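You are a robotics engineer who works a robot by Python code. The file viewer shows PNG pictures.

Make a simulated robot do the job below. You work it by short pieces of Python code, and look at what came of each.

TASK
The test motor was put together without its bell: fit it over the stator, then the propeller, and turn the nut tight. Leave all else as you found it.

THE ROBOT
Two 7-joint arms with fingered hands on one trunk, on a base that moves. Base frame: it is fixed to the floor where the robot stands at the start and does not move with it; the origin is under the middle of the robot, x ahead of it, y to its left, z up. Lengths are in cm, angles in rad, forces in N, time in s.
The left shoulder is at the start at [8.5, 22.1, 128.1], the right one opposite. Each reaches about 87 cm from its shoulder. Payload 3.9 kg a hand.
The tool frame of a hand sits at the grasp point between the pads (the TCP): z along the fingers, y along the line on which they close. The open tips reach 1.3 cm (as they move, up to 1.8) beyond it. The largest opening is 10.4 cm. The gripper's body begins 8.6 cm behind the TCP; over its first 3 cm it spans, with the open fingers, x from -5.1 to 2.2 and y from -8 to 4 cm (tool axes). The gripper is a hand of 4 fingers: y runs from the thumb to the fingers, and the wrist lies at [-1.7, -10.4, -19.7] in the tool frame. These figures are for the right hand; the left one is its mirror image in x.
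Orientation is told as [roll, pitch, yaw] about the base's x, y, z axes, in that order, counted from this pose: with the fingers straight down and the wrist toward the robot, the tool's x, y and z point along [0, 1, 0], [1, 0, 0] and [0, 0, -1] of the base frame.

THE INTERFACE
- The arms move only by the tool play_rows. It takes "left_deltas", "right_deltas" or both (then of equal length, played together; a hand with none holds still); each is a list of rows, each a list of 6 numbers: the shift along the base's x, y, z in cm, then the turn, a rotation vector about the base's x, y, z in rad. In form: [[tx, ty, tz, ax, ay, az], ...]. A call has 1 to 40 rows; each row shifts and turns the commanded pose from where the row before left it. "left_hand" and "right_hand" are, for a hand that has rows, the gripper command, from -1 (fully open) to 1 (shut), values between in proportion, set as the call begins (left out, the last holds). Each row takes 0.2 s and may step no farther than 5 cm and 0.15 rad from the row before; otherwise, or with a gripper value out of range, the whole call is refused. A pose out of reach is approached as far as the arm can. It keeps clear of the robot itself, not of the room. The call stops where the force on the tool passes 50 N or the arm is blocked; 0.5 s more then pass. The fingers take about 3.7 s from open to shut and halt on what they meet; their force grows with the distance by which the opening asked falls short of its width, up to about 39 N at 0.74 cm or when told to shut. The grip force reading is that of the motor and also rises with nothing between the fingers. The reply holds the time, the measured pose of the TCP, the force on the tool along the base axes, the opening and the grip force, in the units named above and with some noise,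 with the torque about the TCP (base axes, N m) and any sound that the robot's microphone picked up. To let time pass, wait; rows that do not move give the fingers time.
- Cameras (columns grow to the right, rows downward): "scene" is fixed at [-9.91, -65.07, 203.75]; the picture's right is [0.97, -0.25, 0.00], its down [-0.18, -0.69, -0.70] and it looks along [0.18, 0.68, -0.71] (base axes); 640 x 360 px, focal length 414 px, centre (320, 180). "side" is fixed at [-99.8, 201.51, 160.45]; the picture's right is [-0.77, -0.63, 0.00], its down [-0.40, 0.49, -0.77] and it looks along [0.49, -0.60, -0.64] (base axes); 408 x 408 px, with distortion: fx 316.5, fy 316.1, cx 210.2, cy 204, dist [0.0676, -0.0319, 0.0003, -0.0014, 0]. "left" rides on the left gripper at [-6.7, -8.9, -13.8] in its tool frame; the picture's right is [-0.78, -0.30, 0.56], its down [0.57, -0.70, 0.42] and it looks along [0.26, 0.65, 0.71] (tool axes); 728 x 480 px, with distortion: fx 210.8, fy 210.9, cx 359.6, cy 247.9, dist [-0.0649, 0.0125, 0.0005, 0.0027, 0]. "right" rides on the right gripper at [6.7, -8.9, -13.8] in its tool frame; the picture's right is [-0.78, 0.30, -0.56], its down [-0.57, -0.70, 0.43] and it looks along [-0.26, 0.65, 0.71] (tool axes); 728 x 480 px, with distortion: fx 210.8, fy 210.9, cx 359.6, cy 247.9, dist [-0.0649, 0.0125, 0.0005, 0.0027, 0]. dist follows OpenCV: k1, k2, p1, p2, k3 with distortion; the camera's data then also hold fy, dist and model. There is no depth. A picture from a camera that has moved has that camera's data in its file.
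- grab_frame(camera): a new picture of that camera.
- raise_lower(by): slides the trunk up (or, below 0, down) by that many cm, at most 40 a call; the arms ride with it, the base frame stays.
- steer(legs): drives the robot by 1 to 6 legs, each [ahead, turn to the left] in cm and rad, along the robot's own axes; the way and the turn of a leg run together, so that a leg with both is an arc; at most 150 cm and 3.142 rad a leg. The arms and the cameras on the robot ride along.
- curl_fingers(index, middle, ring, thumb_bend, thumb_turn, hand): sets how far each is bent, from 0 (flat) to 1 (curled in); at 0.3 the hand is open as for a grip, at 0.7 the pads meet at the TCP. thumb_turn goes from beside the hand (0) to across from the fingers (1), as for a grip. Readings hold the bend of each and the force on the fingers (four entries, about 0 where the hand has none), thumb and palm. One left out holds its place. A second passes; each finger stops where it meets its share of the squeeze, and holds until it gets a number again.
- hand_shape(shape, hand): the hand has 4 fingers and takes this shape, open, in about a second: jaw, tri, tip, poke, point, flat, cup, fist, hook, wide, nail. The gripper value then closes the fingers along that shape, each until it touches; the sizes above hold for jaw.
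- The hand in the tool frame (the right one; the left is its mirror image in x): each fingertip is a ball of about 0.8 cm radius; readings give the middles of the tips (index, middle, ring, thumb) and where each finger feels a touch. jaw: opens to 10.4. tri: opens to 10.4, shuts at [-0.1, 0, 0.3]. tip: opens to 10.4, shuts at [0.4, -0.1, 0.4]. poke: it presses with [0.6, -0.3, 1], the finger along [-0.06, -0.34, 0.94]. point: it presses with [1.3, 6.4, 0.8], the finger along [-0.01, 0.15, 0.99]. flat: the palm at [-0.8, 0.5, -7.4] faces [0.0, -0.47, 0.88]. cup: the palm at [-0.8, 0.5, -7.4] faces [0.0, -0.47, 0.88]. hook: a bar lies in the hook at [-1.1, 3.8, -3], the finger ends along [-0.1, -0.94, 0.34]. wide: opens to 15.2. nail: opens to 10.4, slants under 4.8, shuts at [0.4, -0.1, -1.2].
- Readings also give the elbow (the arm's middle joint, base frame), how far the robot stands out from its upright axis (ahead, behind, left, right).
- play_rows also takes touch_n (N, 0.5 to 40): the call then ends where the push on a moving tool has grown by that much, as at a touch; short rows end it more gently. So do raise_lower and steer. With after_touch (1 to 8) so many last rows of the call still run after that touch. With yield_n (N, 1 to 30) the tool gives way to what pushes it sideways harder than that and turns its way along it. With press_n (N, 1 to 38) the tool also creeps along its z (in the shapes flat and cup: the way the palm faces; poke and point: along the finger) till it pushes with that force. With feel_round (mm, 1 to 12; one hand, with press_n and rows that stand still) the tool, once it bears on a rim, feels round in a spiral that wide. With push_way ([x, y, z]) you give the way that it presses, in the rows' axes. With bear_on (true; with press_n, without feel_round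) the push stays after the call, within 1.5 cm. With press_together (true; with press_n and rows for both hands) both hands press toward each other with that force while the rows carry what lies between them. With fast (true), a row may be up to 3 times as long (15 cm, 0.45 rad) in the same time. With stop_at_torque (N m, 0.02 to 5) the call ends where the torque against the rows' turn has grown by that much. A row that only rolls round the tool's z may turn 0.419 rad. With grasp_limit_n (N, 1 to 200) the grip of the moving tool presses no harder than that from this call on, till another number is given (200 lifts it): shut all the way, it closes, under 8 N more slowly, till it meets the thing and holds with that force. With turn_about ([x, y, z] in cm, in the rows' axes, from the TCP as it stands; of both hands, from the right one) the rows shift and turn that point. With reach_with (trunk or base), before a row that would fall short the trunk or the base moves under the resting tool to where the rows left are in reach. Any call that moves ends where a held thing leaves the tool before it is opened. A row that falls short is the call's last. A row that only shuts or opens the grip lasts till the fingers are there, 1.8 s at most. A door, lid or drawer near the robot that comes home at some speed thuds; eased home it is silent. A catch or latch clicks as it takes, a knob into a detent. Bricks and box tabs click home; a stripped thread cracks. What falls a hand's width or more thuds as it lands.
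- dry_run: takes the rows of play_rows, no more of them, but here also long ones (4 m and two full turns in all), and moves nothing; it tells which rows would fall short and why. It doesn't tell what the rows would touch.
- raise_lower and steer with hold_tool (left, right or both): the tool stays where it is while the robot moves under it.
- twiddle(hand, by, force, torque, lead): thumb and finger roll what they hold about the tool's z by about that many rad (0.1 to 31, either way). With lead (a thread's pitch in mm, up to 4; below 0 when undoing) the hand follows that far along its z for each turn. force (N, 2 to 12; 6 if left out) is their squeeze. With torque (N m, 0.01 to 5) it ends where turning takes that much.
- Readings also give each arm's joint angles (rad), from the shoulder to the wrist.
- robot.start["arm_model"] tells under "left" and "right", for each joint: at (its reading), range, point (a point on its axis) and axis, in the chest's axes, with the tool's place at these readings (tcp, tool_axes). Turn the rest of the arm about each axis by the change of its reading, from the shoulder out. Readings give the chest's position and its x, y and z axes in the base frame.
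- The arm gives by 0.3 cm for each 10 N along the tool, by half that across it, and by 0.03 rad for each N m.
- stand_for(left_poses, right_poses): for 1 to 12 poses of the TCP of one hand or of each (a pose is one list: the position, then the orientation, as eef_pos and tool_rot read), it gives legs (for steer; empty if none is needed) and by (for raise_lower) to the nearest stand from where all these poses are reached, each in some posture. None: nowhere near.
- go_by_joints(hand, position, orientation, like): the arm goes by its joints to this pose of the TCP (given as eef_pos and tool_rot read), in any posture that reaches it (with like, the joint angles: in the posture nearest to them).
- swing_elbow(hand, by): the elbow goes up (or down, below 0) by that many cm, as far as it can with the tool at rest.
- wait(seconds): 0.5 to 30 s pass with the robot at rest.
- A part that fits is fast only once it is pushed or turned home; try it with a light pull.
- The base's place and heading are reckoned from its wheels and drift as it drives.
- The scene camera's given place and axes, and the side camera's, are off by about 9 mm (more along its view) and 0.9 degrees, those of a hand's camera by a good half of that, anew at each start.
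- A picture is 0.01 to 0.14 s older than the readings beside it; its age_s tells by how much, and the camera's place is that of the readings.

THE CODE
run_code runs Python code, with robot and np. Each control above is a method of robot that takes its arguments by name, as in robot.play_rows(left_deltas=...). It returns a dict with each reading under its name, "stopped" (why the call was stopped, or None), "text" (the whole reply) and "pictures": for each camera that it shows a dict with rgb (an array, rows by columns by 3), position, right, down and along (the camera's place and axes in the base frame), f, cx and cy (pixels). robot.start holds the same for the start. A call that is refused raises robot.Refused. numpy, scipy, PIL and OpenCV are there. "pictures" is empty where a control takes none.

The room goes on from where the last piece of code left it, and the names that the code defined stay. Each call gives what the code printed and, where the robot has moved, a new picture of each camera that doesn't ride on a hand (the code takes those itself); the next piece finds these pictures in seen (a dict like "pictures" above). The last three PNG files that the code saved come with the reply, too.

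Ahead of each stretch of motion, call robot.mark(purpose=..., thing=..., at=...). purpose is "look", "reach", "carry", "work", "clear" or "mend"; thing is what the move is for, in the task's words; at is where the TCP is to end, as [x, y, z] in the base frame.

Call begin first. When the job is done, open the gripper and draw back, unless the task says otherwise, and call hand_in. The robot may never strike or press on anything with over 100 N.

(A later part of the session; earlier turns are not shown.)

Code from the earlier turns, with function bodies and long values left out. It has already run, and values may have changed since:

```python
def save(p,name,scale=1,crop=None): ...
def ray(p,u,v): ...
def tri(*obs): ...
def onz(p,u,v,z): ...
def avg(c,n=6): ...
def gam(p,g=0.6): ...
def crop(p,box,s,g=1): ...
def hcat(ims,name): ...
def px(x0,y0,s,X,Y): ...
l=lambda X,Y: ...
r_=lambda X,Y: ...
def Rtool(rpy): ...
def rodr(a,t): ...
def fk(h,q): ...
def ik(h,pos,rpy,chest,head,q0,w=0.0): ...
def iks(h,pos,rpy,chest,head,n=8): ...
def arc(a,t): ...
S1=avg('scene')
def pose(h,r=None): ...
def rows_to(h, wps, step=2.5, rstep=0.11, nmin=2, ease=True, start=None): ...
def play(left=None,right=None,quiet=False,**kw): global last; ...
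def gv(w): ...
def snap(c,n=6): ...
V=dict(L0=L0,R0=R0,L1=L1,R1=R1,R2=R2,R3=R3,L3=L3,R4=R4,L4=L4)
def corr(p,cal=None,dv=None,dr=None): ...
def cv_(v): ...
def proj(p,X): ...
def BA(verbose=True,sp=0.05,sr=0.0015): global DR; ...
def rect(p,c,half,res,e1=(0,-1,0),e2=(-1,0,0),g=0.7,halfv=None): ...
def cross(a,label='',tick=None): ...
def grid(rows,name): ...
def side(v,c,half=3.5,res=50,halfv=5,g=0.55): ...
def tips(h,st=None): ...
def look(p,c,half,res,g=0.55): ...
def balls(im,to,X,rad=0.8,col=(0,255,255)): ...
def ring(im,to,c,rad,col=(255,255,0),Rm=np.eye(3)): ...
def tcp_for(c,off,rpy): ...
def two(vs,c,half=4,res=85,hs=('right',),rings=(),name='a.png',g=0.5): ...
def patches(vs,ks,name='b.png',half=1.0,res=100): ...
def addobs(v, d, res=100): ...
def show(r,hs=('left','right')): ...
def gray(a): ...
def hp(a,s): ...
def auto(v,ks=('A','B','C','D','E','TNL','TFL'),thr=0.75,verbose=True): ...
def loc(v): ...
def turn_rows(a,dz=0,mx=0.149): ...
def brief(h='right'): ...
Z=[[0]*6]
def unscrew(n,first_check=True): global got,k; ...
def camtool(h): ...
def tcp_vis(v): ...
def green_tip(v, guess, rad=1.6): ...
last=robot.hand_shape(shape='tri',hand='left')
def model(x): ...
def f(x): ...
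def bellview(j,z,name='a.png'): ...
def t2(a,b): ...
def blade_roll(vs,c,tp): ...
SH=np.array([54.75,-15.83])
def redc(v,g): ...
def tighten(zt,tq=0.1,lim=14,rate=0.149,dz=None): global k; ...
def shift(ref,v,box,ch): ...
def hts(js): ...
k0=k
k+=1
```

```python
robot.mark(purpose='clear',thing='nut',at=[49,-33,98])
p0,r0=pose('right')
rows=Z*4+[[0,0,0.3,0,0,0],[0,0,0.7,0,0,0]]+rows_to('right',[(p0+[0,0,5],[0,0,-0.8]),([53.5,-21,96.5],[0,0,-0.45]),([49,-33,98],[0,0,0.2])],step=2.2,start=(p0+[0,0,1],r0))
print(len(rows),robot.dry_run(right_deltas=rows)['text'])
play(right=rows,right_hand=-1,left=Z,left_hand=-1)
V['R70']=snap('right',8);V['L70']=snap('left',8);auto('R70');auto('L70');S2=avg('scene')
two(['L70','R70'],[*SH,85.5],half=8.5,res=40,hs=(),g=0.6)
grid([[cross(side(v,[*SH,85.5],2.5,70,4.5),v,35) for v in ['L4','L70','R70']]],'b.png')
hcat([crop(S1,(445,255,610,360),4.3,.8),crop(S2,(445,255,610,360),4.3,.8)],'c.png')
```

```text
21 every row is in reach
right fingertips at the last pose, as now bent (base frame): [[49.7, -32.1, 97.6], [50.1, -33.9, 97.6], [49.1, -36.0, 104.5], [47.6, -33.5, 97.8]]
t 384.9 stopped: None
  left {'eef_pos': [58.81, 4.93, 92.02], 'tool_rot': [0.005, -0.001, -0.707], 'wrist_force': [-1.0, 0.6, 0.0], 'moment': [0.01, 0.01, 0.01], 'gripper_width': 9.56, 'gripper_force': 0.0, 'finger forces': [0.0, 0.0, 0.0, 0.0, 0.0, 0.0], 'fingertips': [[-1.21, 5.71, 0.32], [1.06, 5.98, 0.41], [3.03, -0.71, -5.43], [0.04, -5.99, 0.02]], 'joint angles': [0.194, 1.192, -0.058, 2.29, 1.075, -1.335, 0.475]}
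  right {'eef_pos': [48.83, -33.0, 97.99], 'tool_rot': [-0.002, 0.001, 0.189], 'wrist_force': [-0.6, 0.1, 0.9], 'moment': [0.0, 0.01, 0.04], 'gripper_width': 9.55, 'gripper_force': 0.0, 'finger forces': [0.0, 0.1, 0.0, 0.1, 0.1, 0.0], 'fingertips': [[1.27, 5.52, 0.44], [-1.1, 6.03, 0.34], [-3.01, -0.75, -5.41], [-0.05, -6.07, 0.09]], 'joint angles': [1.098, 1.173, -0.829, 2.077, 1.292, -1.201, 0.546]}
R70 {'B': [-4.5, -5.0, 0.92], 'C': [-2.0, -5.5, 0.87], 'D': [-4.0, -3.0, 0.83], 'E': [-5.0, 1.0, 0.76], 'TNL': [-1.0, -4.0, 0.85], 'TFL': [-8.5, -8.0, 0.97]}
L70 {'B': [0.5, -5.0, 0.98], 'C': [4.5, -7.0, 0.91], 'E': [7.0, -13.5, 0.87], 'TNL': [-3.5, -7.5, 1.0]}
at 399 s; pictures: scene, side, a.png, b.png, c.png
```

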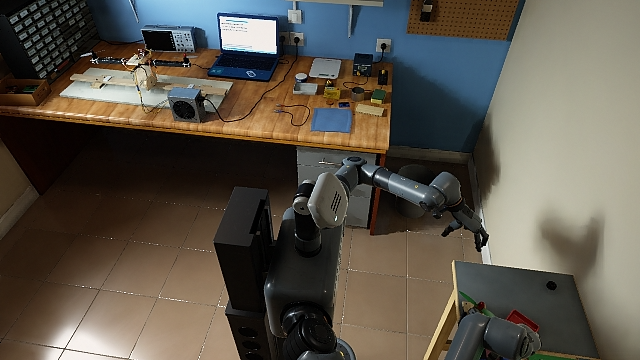

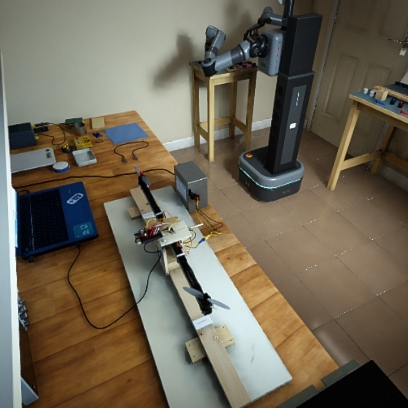

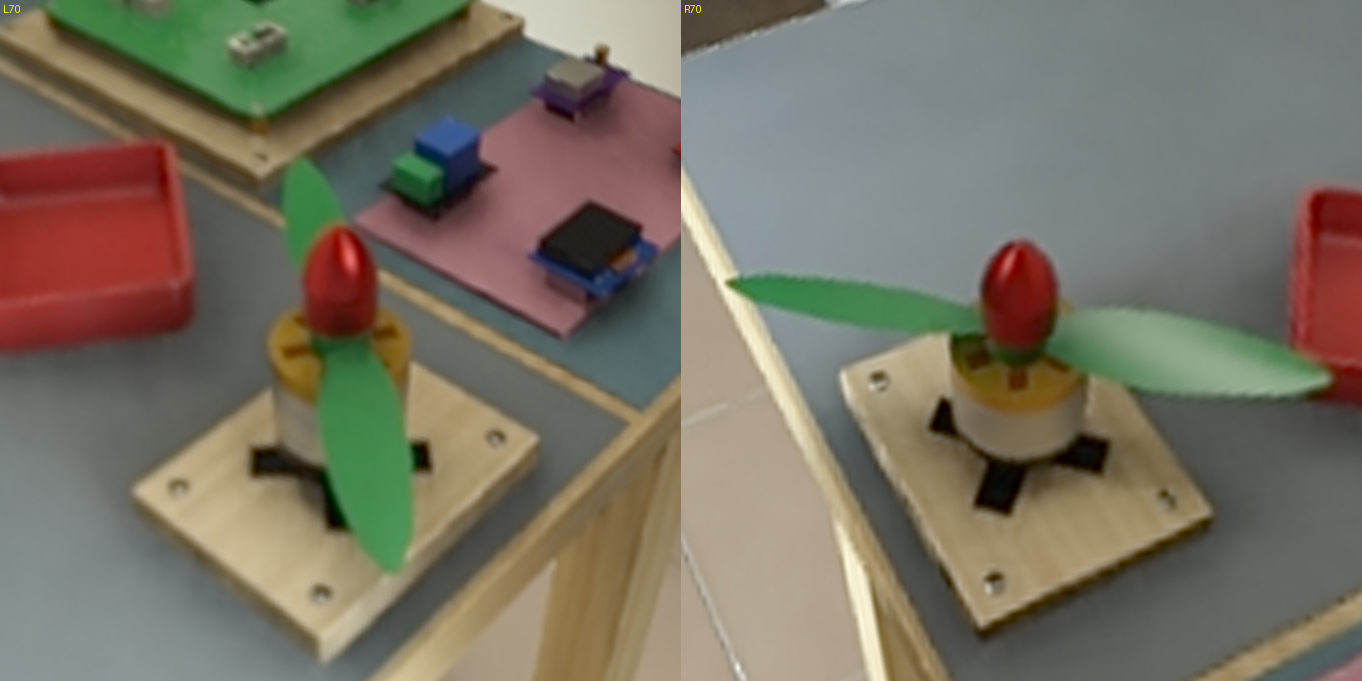

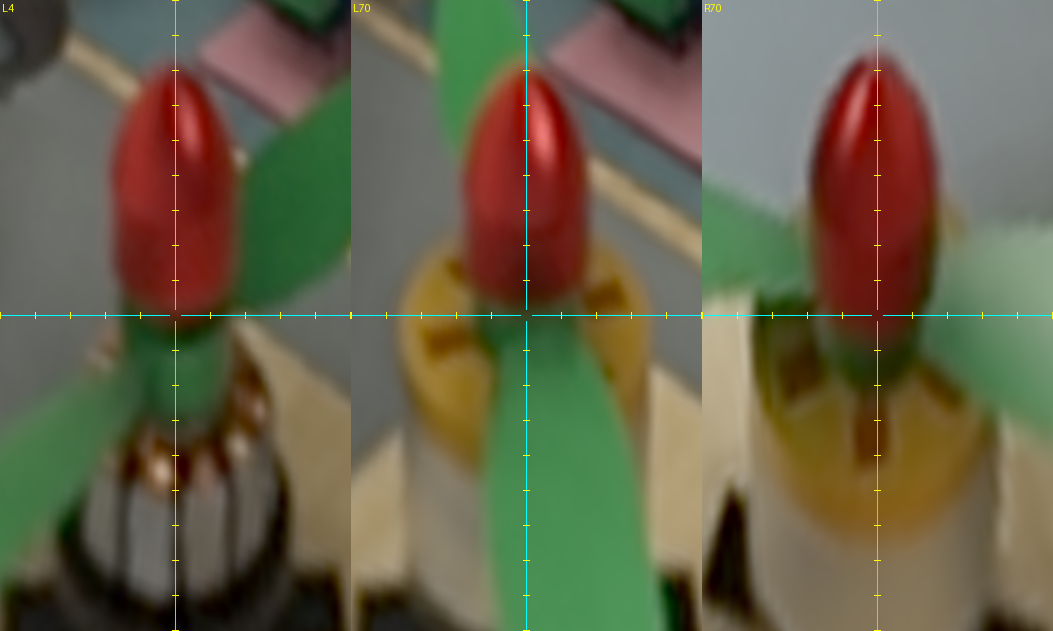

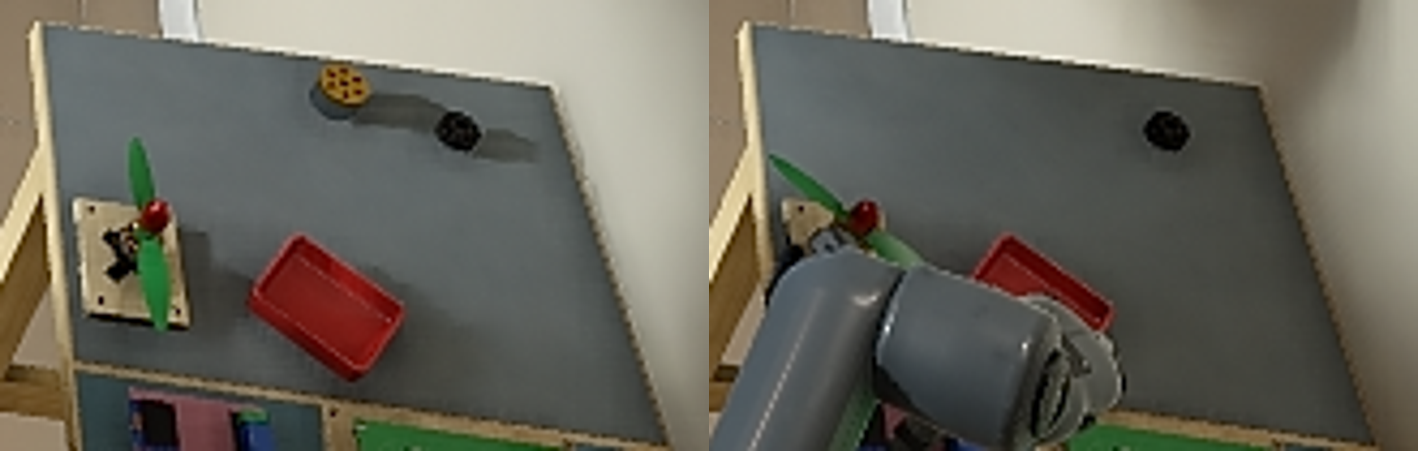

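```python
V['R71']=snap('right',4);V['L71']=snap('left',4);auto('R71');auto('L71')
grid([[cross(side(v,[*SH,85.5],2.5,70,4.5),v,35) for v in ['L70','L71','R70','R71']]],'b.png')
_,_,bL=look(cv_('L70'),[*SH,85.5],8.5,40);_,_,bR=look(cv_('R70'),[*SH,85.5],8.5,40)
print(tri((cv_('L70'),*bL(396,572)),(cv_('R70'),*bR(727-681,284))),tri((cv_('L70'),*bL(300,158)),(cv_('R70'),*bR(1333-681,379))))
save(V['R71'],'r.png',2)
```

```text
R71 {'B': [-4.5, -5.0, 0.92], 'C': [-2.0, -5.0, 0.87], 'D': [-4.0, -3.0, 0.82], 'TNL': [-1.0, -4.0, 0.85], 'TFL': [-8.5, -7.5, 0.97]}
L71 {'B': [0.5, -5.0, 0.98], 'C': [4.5, -7.0, 0.91], 'E': [6.5, -14.0, 0.88], 'TNL': [-3.5, -7.5, 1.0]}
(array([51.31, -9.04, 85.92]), [0.01, 0.01]) (array([ 58.23, -22.66,  85.91]), [0.02, 0.02])
at 405 s; pictures: b.png, r.png
```

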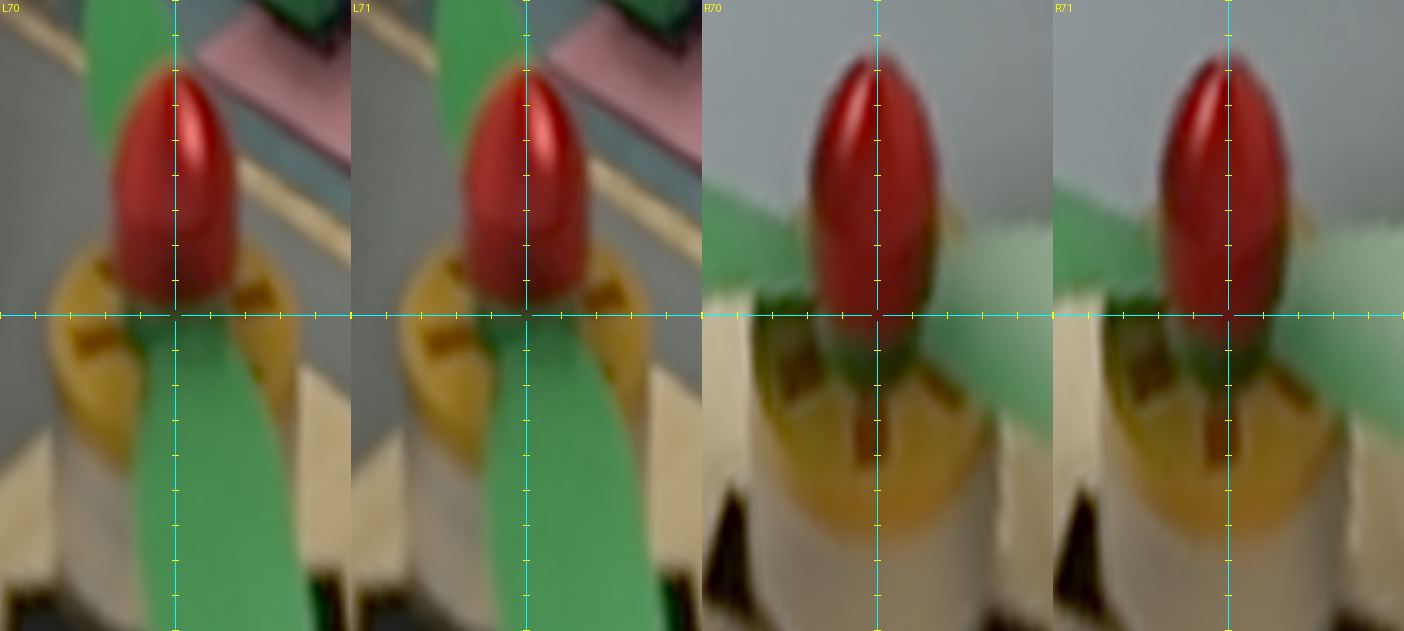

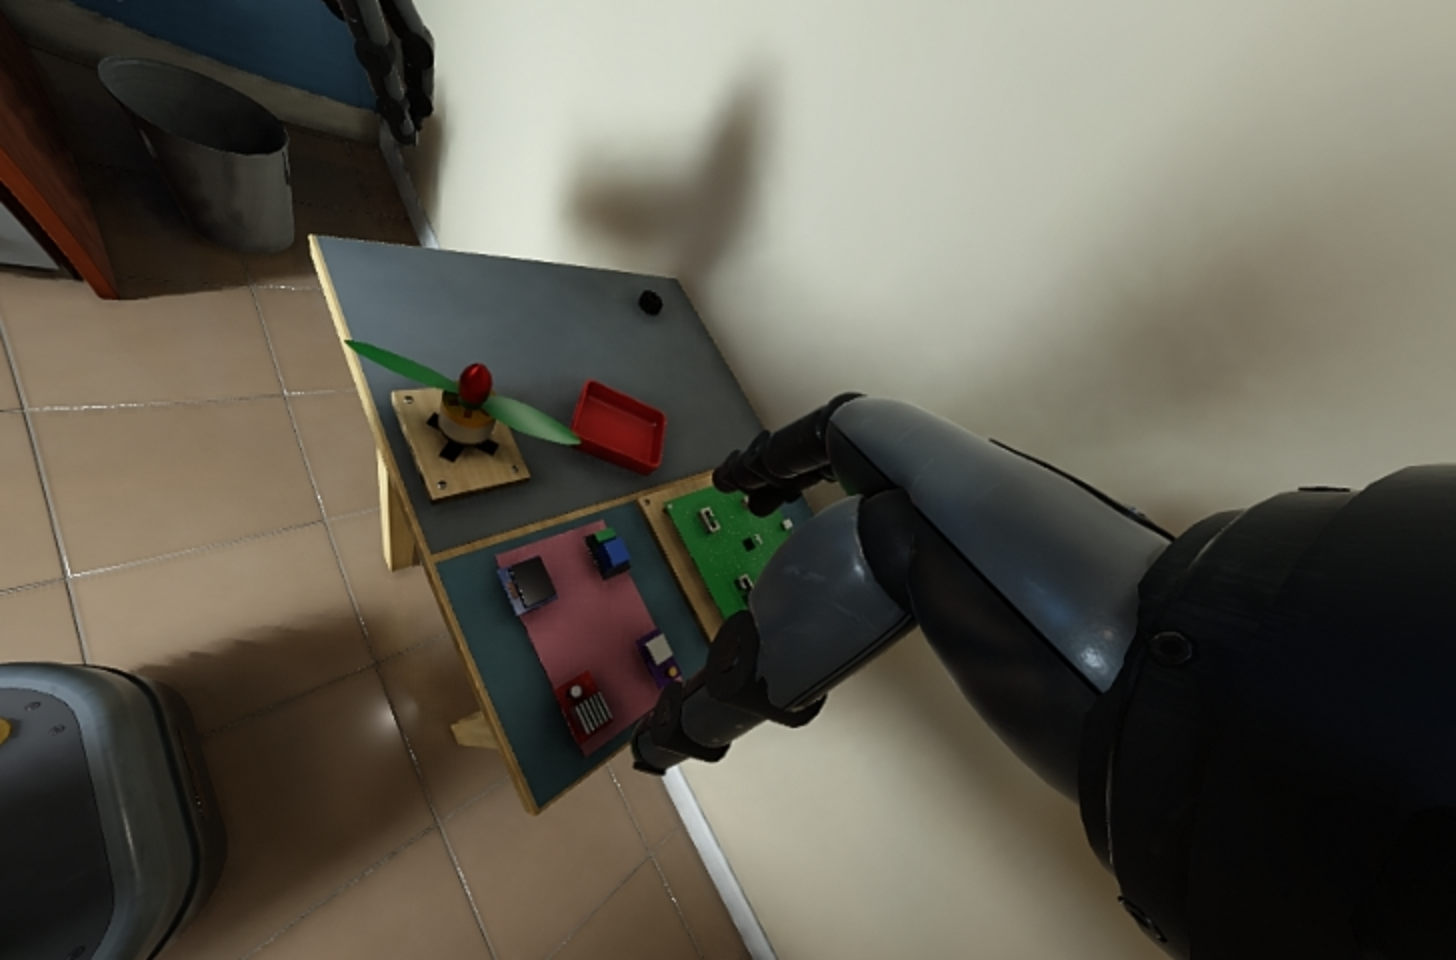

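Request:
hand_in()

```text
Handed in.
```

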